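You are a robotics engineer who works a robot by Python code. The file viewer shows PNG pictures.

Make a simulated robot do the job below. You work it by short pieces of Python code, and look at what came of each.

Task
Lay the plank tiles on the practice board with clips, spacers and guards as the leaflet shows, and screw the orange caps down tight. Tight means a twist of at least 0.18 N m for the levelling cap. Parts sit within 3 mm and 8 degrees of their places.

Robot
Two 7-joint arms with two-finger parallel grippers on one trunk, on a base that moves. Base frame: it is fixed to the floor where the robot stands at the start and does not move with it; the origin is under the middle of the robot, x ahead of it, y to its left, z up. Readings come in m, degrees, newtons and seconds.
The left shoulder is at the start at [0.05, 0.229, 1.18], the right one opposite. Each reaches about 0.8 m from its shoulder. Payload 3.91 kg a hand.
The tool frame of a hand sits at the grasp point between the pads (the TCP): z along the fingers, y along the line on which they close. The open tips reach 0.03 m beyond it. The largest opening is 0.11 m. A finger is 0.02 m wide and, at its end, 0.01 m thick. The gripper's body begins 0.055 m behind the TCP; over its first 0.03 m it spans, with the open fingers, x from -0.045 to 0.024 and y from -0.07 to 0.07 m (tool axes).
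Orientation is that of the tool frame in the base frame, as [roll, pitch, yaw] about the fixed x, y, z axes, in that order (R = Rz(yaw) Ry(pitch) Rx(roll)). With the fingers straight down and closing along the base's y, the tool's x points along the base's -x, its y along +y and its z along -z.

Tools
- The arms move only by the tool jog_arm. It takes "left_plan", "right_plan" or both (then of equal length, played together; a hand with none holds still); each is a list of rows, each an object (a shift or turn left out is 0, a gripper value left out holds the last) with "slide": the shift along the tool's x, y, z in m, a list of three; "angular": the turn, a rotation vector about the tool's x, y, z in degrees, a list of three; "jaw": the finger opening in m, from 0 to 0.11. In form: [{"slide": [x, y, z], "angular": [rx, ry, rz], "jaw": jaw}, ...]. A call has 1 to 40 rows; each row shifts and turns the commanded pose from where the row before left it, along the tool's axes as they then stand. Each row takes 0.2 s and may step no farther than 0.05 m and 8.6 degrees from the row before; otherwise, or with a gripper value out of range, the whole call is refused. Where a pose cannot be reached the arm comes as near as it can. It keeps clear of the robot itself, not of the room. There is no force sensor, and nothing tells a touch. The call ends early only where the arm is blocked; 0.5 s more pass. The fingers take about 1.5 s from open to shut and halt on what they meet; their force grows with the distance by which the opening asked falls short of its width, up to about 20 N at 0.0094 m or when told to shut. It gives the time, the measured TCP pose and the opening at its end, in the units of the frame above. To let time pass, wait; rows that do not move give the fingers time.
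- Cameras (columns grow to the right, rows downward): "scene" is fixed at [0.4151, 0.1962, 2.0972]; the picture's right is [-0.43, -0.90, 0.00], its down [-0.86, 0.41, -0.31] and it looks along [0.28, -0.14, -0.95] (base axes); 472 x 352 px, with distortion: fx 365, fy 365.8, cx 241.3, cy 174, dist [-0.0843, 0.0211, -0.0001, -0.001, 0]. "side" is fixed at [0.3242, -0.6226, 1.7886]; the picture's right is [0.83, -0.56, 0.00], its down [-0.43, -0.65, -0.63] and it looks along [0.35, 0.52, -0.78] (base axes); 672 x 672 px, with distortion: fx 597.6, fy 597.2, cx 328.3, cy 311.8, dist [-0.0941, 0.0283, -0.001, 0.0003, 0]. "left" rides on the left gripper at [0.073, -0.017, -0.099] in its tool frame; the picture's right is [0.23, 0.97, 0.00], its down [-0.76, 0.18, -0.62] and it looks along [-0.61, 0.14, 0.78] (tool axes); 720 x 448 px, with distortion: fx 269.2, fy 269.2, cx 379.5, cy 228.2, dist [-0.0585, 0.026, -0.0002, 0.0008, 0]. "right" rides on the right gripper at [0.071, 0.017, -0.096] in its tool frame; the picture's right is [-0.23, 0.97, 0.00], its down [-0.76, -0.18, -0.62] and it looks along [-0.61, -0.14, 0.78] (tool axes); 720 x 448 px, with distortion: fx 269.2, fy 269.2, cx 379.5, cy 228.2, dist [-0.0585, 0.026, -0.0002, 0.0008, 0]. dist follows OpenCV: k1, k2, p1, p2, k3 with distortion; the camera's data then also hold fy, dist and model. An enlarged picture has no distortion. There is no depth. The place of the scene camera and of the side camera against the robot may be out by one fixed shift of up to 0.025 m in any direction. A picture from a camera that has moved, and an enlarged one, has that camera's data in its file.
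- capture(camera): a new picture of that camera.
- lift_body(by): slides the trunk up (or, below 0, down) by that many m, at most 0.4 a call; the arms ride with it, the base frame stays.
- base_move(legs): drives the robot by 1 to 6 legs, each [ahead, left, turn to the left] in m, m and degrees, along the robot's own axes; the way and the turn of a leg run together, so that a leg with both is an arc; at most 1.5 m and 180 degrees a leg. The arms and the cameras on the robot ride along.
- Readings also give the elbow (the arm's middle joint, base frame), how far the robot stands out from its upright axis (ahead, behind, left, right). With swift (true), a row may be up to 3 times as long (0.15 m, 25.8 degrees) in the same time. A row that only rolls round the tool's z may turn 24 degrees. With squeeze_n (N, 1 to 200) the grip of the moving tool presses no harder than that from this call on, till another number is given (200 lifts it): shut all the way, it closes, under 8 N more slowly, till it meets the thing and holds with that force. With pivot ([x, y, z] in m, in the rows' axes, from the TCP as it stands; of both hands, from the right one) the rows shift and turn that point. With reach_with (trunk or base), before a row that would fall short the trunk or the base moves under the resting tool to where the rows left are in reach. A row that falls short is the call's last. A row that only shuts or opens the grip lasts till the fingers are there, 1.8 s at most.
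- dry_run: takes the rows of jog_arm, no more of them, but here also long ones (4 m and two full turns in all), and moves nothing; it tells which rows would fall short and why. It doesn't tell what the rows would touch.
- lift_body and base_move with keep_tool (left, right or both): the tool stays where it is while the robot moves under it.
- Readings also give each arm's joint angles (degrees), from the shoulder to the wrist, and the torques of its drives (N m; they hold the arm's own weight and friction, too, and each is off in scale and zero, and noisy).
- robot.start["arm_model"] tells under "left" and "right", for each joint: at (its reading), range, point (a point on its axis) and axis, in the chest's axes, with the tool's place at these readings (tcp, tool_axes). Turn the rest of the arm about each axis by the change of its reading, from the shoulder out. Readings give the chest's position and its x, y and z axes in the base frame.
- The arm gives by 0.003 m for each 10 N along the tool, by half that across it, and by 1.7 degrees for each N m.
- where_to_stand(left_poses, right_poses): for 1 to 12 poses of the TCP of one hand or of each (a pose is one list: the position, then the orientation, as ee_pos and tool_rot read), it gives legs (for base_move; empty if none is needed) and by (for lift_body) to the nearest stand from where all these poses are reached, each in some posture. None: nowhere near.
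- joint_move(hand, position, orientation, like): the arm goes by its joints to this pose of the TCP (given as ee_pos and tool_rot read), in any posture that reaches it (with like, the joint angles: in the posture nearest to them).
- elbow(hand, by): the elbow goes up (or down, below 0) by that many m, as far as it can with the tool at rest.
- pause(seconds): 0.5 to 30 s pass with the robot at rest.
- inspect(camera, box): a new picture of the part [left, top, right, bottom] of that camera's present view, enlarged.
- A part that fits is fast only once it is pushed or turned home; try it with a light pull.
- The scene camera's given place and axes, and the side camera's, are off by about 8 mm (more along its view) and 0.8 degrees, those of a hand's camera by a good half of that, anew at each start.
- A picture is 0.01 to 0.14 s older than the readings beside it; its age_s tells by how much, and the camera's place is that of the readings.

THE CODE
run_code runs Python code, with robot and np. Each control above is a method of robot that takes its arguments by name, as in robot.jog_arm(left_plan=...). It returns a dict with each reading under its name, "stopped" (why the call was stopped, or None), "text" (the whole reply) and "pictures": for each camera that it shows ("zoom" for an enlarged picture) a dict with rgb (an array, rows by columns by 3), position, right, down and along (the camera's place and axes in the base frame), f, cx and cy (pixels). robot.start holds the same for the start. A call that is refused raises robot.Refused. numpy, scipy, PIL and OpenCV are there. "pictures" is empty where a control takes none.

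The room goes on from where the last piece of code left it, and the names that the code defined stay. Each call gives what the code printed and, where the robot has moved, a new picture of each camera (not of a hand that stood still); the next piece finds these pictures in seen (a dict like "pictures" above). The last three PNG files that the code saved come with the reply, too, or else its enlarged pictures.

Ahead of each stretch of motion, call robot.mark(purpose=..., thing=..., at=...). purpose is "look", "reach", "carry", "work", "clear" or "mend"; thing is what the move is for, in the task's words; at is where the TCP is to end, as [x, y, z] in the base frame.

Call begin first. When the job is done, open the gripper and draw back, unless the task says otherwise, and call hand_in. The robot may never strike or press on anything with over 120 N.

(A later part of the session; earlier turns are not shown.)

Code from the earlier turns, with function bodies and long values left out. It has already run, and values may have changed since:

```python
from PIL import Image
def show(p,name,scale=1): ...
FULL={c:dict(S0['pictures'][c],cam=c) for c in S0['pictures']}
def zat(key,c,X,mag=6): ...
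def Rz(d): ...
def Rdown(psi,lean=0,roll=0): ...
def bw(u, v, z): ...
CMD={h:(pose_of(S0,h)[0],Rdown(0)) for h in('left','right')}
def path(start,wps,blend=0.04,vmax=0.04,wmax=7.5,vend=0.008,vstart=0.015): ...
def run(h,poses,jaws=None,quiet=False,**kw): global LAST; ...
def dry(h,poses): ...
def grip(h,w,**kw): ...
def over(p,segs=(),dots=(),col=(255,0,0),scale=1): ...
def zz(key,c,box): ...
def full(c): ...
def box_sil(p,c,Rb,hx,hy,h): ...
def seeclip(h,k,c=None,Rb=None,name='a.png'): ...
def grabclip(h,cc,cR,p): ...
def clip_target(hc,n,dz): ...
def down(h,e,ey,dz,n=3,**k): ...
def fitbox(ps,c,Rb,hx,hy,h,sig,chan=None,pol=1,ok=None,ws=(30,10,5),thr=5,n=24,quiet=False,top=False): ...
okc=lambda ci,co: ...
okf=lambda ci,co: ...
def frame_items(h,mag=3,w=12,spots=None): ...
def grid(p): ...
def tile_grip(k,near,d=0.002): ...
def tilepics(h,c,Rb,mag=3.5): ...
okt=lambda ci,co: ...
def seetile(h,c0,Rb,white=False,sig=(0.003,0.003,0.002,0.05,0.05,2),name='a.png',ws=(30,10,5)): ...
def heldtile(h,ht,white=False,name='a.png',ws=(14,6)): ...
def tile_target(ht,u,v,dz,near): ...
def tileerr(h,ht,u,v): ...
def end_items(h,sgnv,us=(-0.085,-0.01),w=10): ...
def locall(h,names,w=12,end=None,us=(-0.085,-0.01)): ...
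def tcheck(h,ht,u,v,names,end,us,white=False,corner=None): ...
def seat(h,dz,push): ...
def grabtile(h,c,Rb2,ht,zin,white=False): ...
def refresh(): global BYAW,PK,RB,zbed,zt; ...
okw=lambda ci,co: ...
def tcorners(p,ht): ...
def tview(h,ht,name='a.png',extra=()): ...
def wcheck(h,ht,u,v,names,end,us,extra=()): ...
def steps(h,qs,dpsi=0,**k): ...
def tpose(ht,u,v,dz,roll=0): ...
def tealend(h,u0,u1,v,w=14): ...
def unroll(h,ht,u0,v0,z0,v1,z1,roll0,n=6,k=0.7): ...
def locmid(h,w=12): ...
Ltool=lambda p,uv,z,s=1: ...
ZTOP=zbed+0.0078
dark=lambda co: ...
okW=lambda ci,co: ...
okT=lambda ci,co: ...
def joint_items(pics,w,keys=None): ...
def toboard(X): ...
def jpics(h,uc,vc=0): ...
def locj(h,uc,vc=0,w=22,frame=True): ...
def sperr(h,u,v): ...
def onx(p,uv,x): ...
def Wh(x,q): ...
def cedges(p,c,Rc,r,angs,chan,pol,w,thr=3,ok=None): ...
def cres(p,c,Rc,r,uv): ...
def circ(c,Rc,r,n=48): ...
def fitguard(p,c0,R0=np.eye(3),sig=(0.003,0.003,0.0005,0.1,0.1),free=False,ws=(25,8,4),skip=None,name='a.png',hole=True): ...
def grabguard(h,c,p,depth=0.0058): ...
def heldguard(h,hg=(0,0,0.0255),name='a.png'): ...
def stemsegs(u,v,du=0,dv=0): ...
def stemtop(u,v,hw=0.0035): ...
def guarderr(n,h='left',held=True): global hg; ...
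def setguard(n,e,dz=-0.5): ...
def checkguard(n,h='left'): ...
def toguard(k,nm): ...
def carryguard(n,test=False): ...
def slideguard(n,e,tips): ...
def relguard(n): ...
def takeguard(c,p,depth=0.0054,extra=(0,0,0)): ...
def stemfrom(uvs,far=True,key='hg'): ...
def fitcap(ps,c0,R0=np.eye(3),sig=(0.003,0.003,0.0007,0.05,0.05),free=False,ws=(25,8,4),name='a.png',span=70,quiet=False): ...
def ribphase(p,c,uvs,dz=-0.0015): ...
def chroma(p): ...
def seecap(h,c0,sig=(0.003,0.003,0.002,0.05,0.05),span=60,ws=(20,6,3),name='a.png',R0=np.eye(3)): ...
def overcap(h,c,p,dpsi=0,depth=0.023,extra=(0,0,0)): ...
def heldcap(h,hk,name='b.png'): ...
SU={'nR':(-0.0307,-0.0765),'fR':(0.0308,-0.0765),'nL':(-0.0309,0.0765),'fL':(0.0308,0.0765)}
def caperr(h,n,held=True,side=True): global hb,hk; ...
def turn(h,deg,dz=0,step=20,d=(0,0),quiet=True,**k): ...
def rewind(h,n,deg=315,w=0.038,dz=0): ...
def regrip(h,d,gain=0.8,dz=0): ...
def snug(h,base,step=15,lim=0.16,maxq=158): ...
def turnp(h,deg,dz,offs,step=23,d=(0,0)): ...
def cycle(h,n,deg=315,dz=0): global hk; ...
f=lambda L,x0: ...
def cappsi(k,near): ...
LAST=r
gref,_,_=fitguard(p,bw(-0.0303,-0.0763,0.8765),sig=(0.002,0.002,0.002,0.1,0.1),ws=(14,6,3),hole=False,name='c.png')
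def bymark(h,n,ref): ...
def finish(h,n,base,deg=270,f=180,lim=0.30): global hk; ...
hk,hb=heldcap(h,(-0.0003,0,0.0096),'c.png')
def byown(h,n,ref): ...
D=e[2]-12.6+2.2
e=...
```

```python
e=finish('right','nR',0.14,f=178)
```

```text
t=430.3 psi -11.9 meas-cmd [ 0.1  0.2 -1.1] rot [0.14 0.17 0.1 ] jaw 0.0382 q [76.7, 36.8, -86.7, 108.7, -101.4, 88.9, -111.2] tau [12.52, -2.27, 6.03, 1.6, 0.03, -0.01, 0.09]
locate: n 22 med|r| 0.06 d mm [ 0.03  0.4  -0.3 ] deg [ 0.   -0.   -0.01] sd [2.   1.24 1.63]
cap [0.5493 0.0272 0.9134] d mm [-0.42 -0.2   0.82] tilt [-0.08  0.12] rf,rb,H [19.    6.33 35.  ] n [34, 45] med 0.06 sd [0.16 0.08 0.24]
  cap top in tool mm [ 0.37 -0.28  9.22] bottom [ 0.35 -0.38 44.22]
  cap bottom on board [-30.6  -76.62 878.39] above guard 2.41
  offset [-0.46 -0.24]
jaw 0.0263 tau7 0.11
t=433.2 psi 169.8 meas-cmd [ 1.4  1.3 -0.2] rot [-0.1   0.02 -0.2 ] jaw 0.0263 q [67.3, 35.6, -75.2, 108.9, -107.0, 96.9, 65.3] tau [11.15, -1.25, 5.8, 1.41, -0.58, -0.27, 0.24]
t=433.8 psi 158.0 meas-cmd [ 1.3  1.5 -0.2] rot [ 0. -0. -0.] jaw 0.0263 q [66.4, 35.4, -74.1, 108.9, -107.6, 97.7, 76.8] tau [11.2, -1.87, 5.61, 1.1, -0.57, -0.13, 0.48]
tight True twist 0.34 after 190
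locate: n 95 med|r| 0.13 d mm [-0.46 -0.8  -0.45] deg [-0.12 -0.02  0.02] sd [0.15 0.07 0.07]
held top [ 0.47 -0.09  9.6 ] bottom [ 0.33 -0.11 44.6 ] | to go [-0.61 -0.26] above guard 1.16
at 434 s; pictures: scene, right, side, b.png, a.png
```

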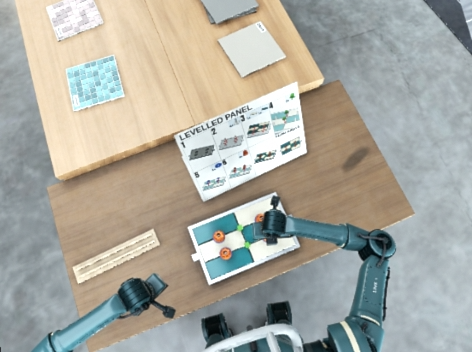

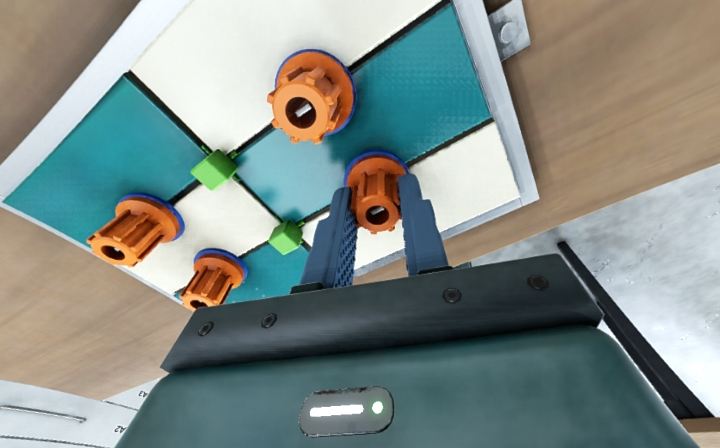

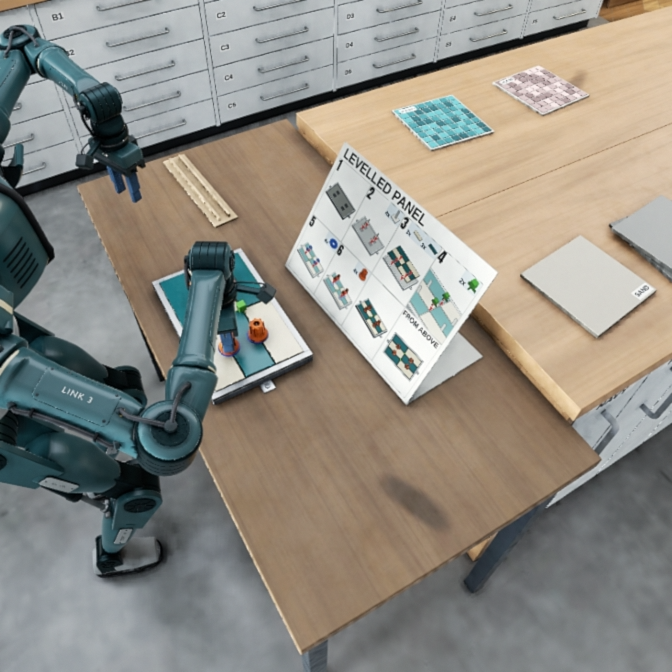

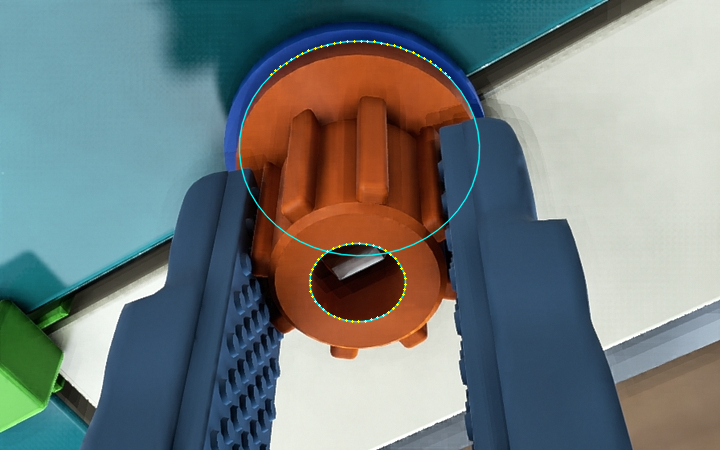

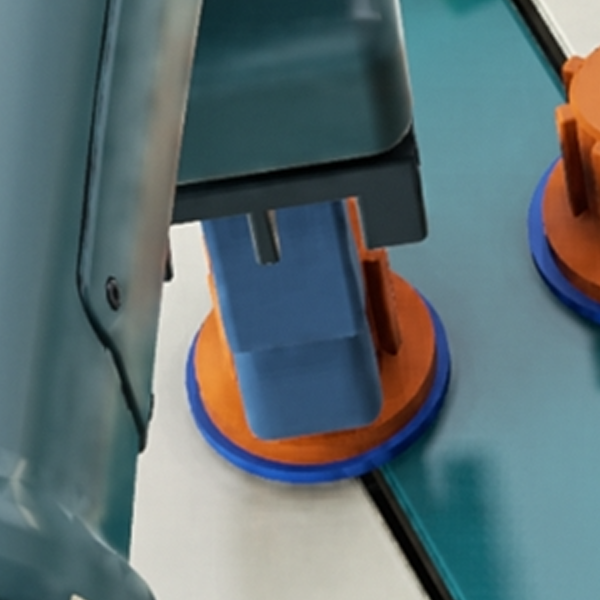

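```python
turn('right',6,0)
e=caperr('right','nR')
```

```text
t=434.4 psi 152.6 meas-cmd [ 1.6  1.5 -0.2] rot [0.05 0.09 0.6 ] jaw 0.0262 q [66.0, 35.3, -73.6, 108.9, -107.8, 98.0, 82.1] tau [11.8, -1.75, 6.26, 1.16, -0.56, -0.03, 0.57]
locate: n 95 med|r| 0.14 d mm [-0.83 -0.67 -0.56] deg [-0.17 -0.03  0.13] sd [0.14 0.06 0.06]
held top [ 0.22 -0.07  9.62] bottom [ 0.15 -0.07 44.62] | to go [-0.59 -0.32] above guard 1.16
at 434 s; pictures: scene, right, side, b.png, a.png
```

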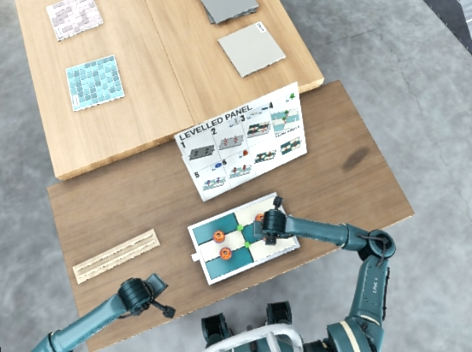

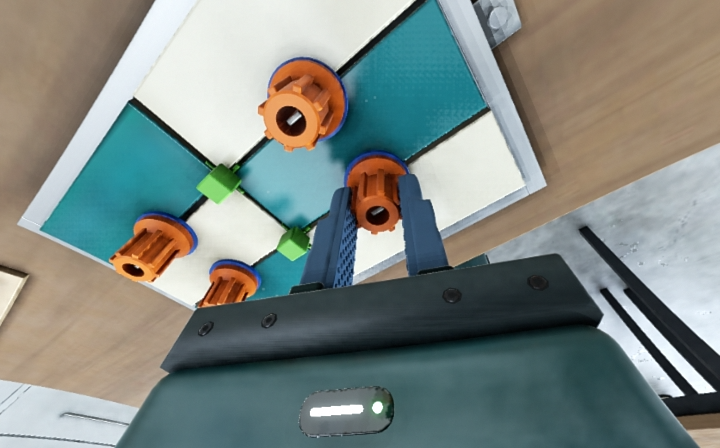

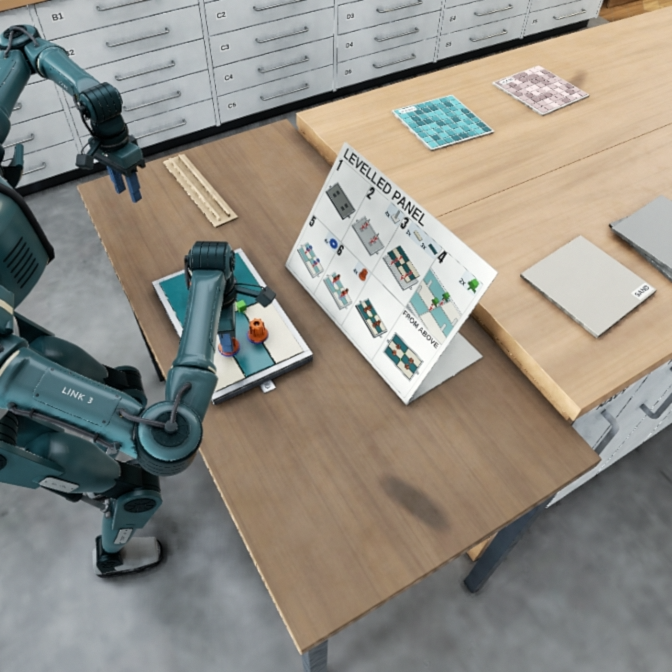

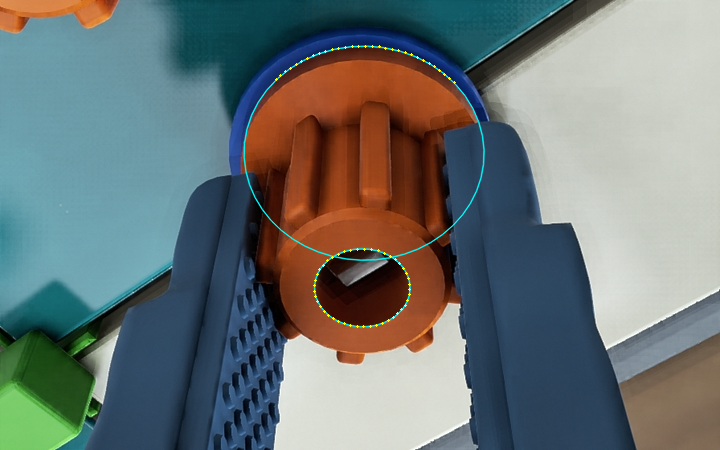

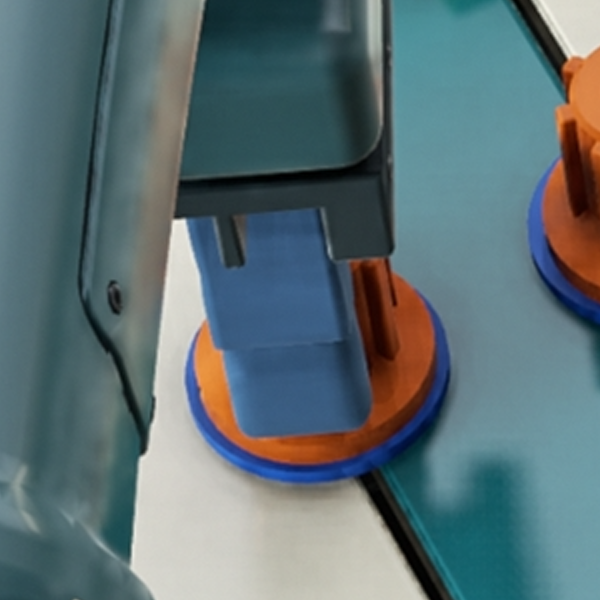

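```python
h='right'; t,R=CMD[h]
robot.mark(purpose='clear',thing='last orange cap',at=[0.42,-0.24,1.03])
grip(h,0.040)
wps=[(np.r_[t[:2],1.0],Rz(8)@R),(np.array([0.42,-0.24,1.03]),Rdown(205))]
ps=path(CMD[h],wps,blend=0.035); dry(h,ps)
js=[None]*len(ps); js[4]=0.06
run(h,ps,js)
FULL['side']=full('side'); FULL['scene']=full('scene')
q=zat('fin','side',bw(0,0,0.88),3.6); show(q,'a.png')
q2=zat('fin2','scene',bw(0,0,0.88),3.3); show(q2,'b.png',2)
```

```text
right t=434.9 pos [0.5512 0.0275 0.9221] psi 151.6 tilt [-0.14 -0.04] | meas-cmd mm [ 2.9  0.  -0.8] deg [-0.04  0.14 -0.4 ] jaw 0.0405 
   q [66.0, 35.2, -73.5, 108.6, -107.9, 98.0, 83.0] tau [11.49, -2.52, 5.63, 2.6, -0.02, 0.08, 0.14] stopped None
every row is in reach
right t=437.8 pos [ 0.4202 -0.2395  1.0257] psi -155.1 tilt [-0.13  0.05] | meas-cmd mm [ 0.2  0.5 -4.3] deg [ 0.05  0.13 -0.1 ] jaw 0.0602 
   q [70.5, 86.5, -63.1, 115.3, -87.8, 97.3, -11.0] tau [6.63, 0.18, 6.01, 0.67, -0.08, 0.12, 0.08] stopped None
at 438 s; pictures: scene, right, side, a.png, b.png
```

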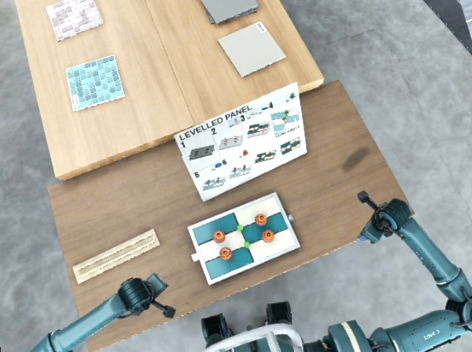

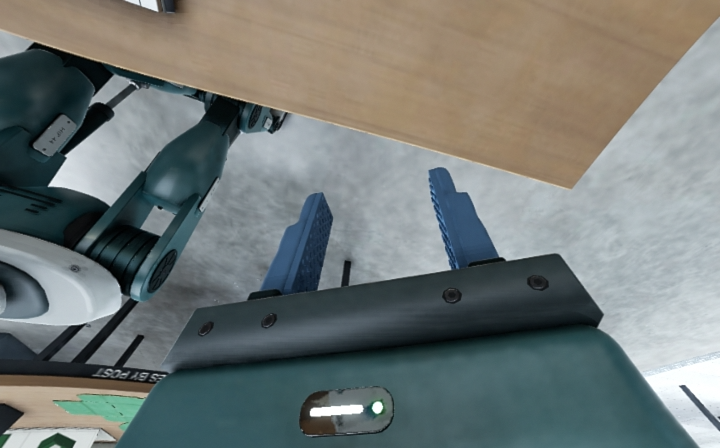

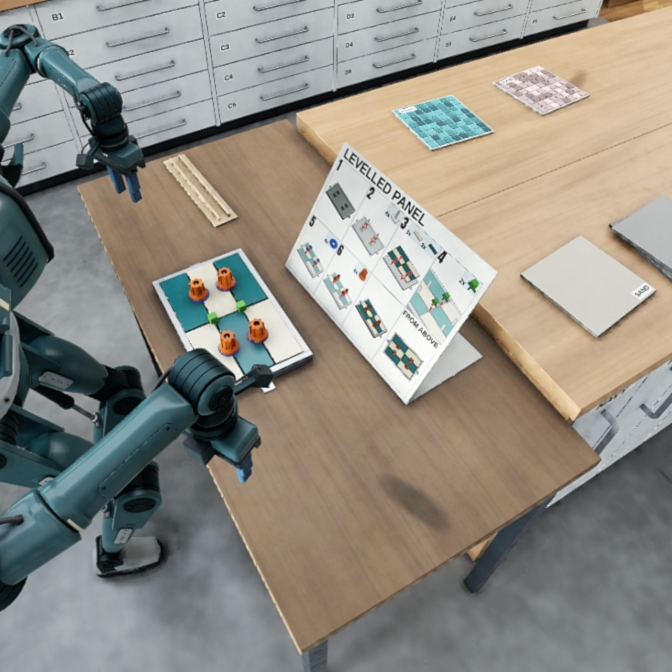

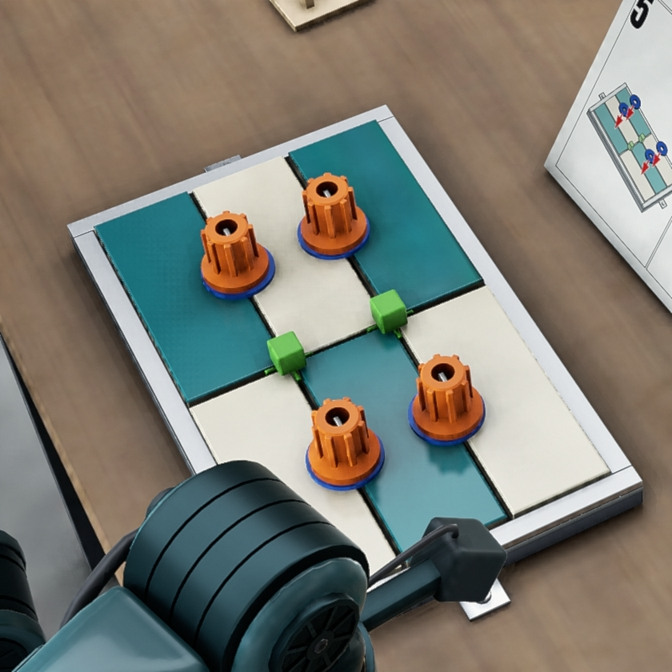

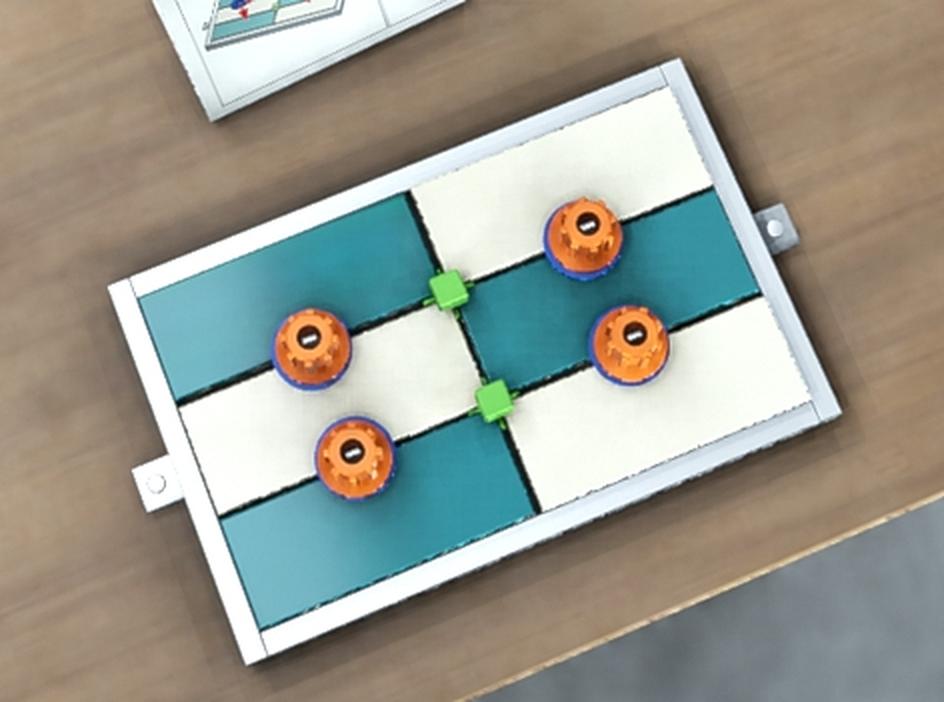

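```python
NOMS={'nR':(-0.0304,-0.0765),'fR':(0.0304,-0.0765),'nL':(-0.0304,0.0765),'fL':(0.0304,0.0765)}
for n,(u,v) in NOMS.items():
    c0=bw(u,v,0.912); q=zat('f'+n,'side',c0-[0,0,0.015],6); q2=zat('g'+n,'scene',c0,6)
    c,Rc=fitcap([q,q2],c0,sig=(0.003,0.003,0.003,3,3),ws=(6,3),name=None,quiet=True)
    print(n,'cap top mm off',((toboard(c)-[u,v,0])*1e3).round(1),'tilt deg %.1f'%np.degrees(np.arccos(Rc[2,2])))
segs=[]
for u in(-0.0304,0.0304):
    for z in (0.8895,):
        P_=[bw(u+a*0.008,b*0.008,z) for a,b in((-1,-1),(-1,1),(1,1),(1,-1),(-1,-1))]; segs+=list(zip(P_[:-1],P_[1:]))
    segs+=[(bw(u,-0.15,ZTOP),bw(u,-0.10,ZTOP)),(bw(u,-0.055,ZTOP),bw(u,-0.018,ZTOP)),(bw(u,0.018,ZTOP),bw(u,0.055,ZTOP)),(bw(u,0.10,ZTOP),bw(u,0.15,ZTOP))]
segs+=[(bw(-0.09,0,ZTOP),bw(-0.048,0,ZTOP)),(bw(0.048,0,ZTOP),bw(0.09,0,ZTOP)),(bw(-0.014,0,ZTOP),bw(0.014,0,ZTOP))]
q=zat('f','side',bw(0,0,0.88),6); Image.fromarray(over(q,segs,scale=1.4)).save('a.png')
q=zat('f2','scene',bw(0,0,0.88),5); Image.fromarray(over(q,segs,scale=2)).save('b.png')
q=zz('lf','side',[280,140,510,410]); show(q,'c.png',1.5)
```

```text
nR cap top mm off [  0.2   0.4 912.2] tilt deg 0.4
fR cap top mm off [ -0.  -0. 912.] tilt deg 0.3
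nL cap top mm off [ -0.2   0.4 912.4] tilt deg 0.3
fL cap top mm off [ -0.2  -0.1 912.3] tilt deg 0.4
at 438 s; pictures: a.png, b.png, c.png
```

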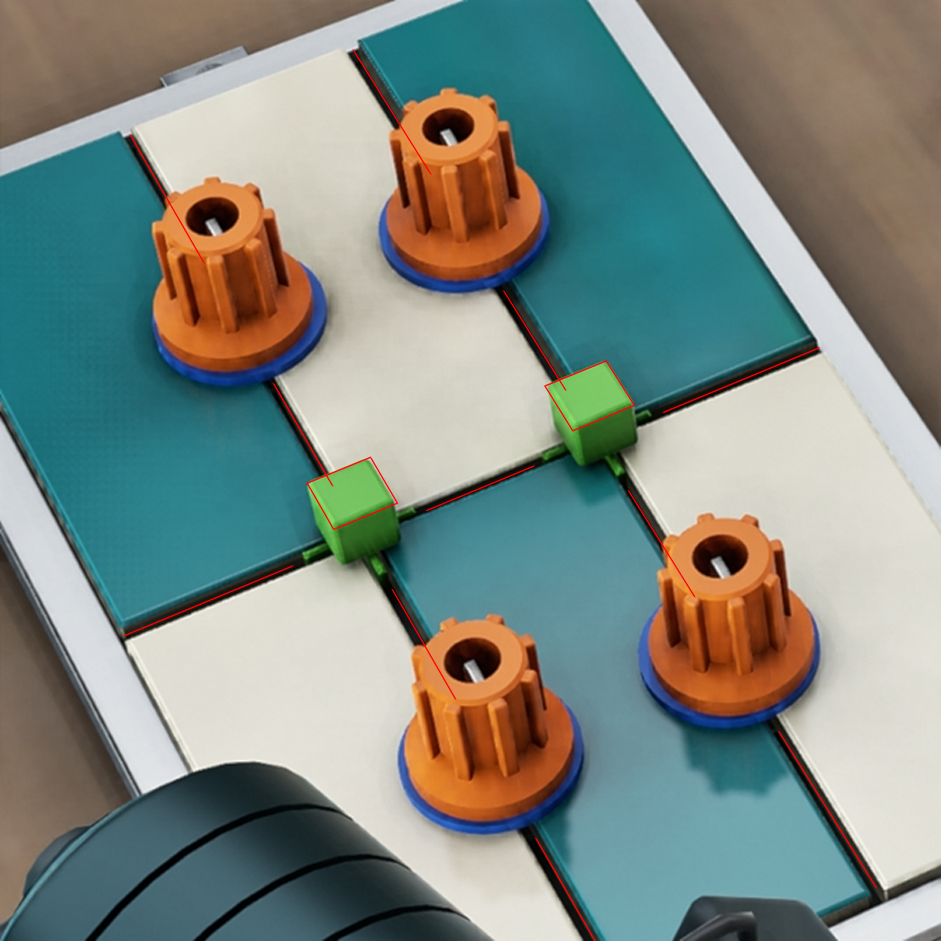

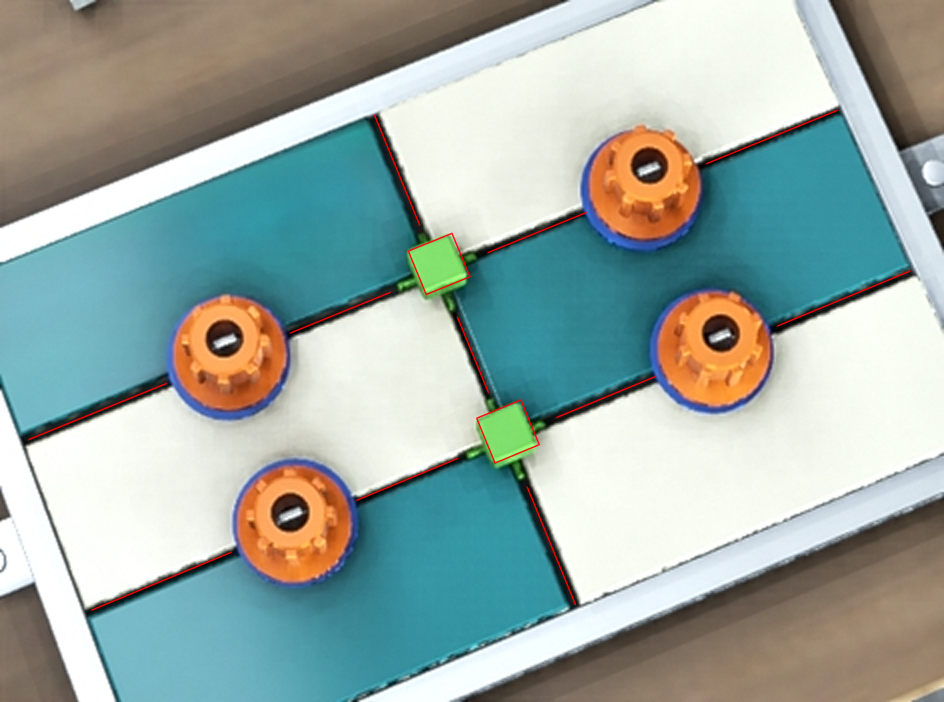

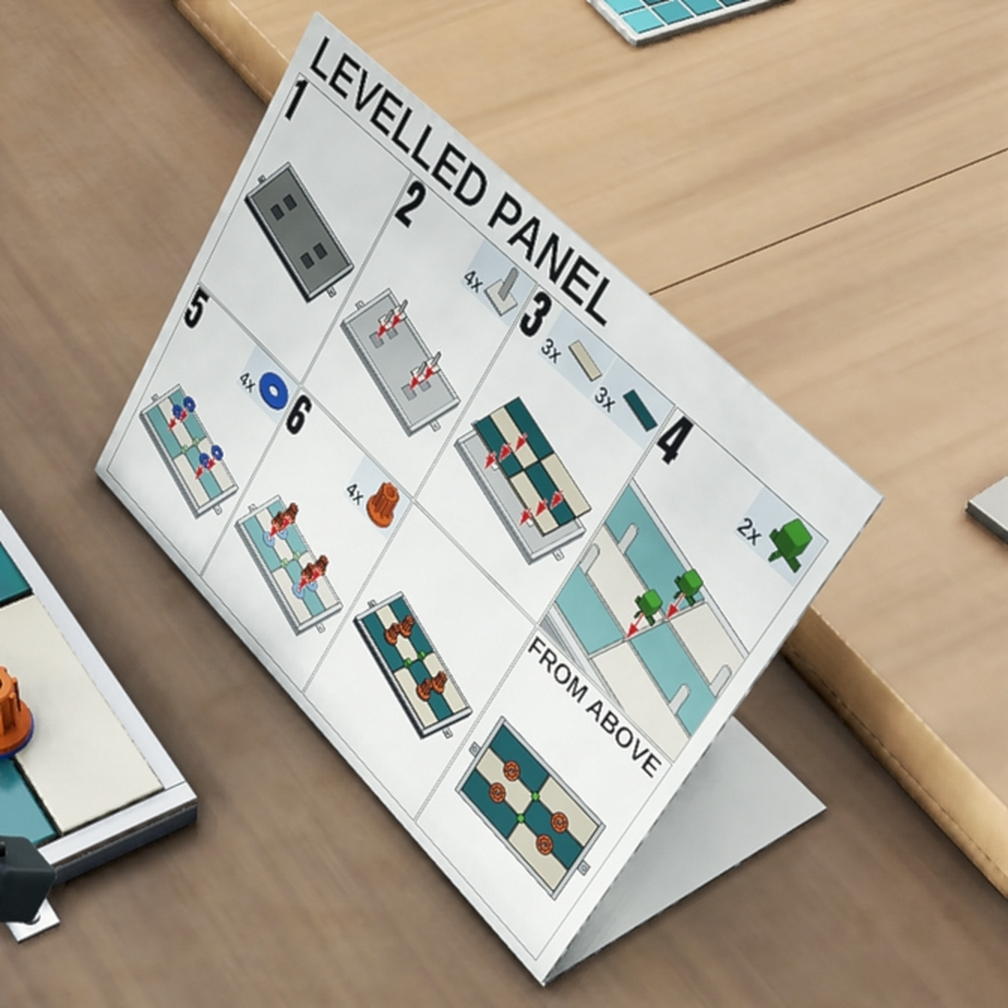

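Request:
hand_in()

```text
Handed in.
```

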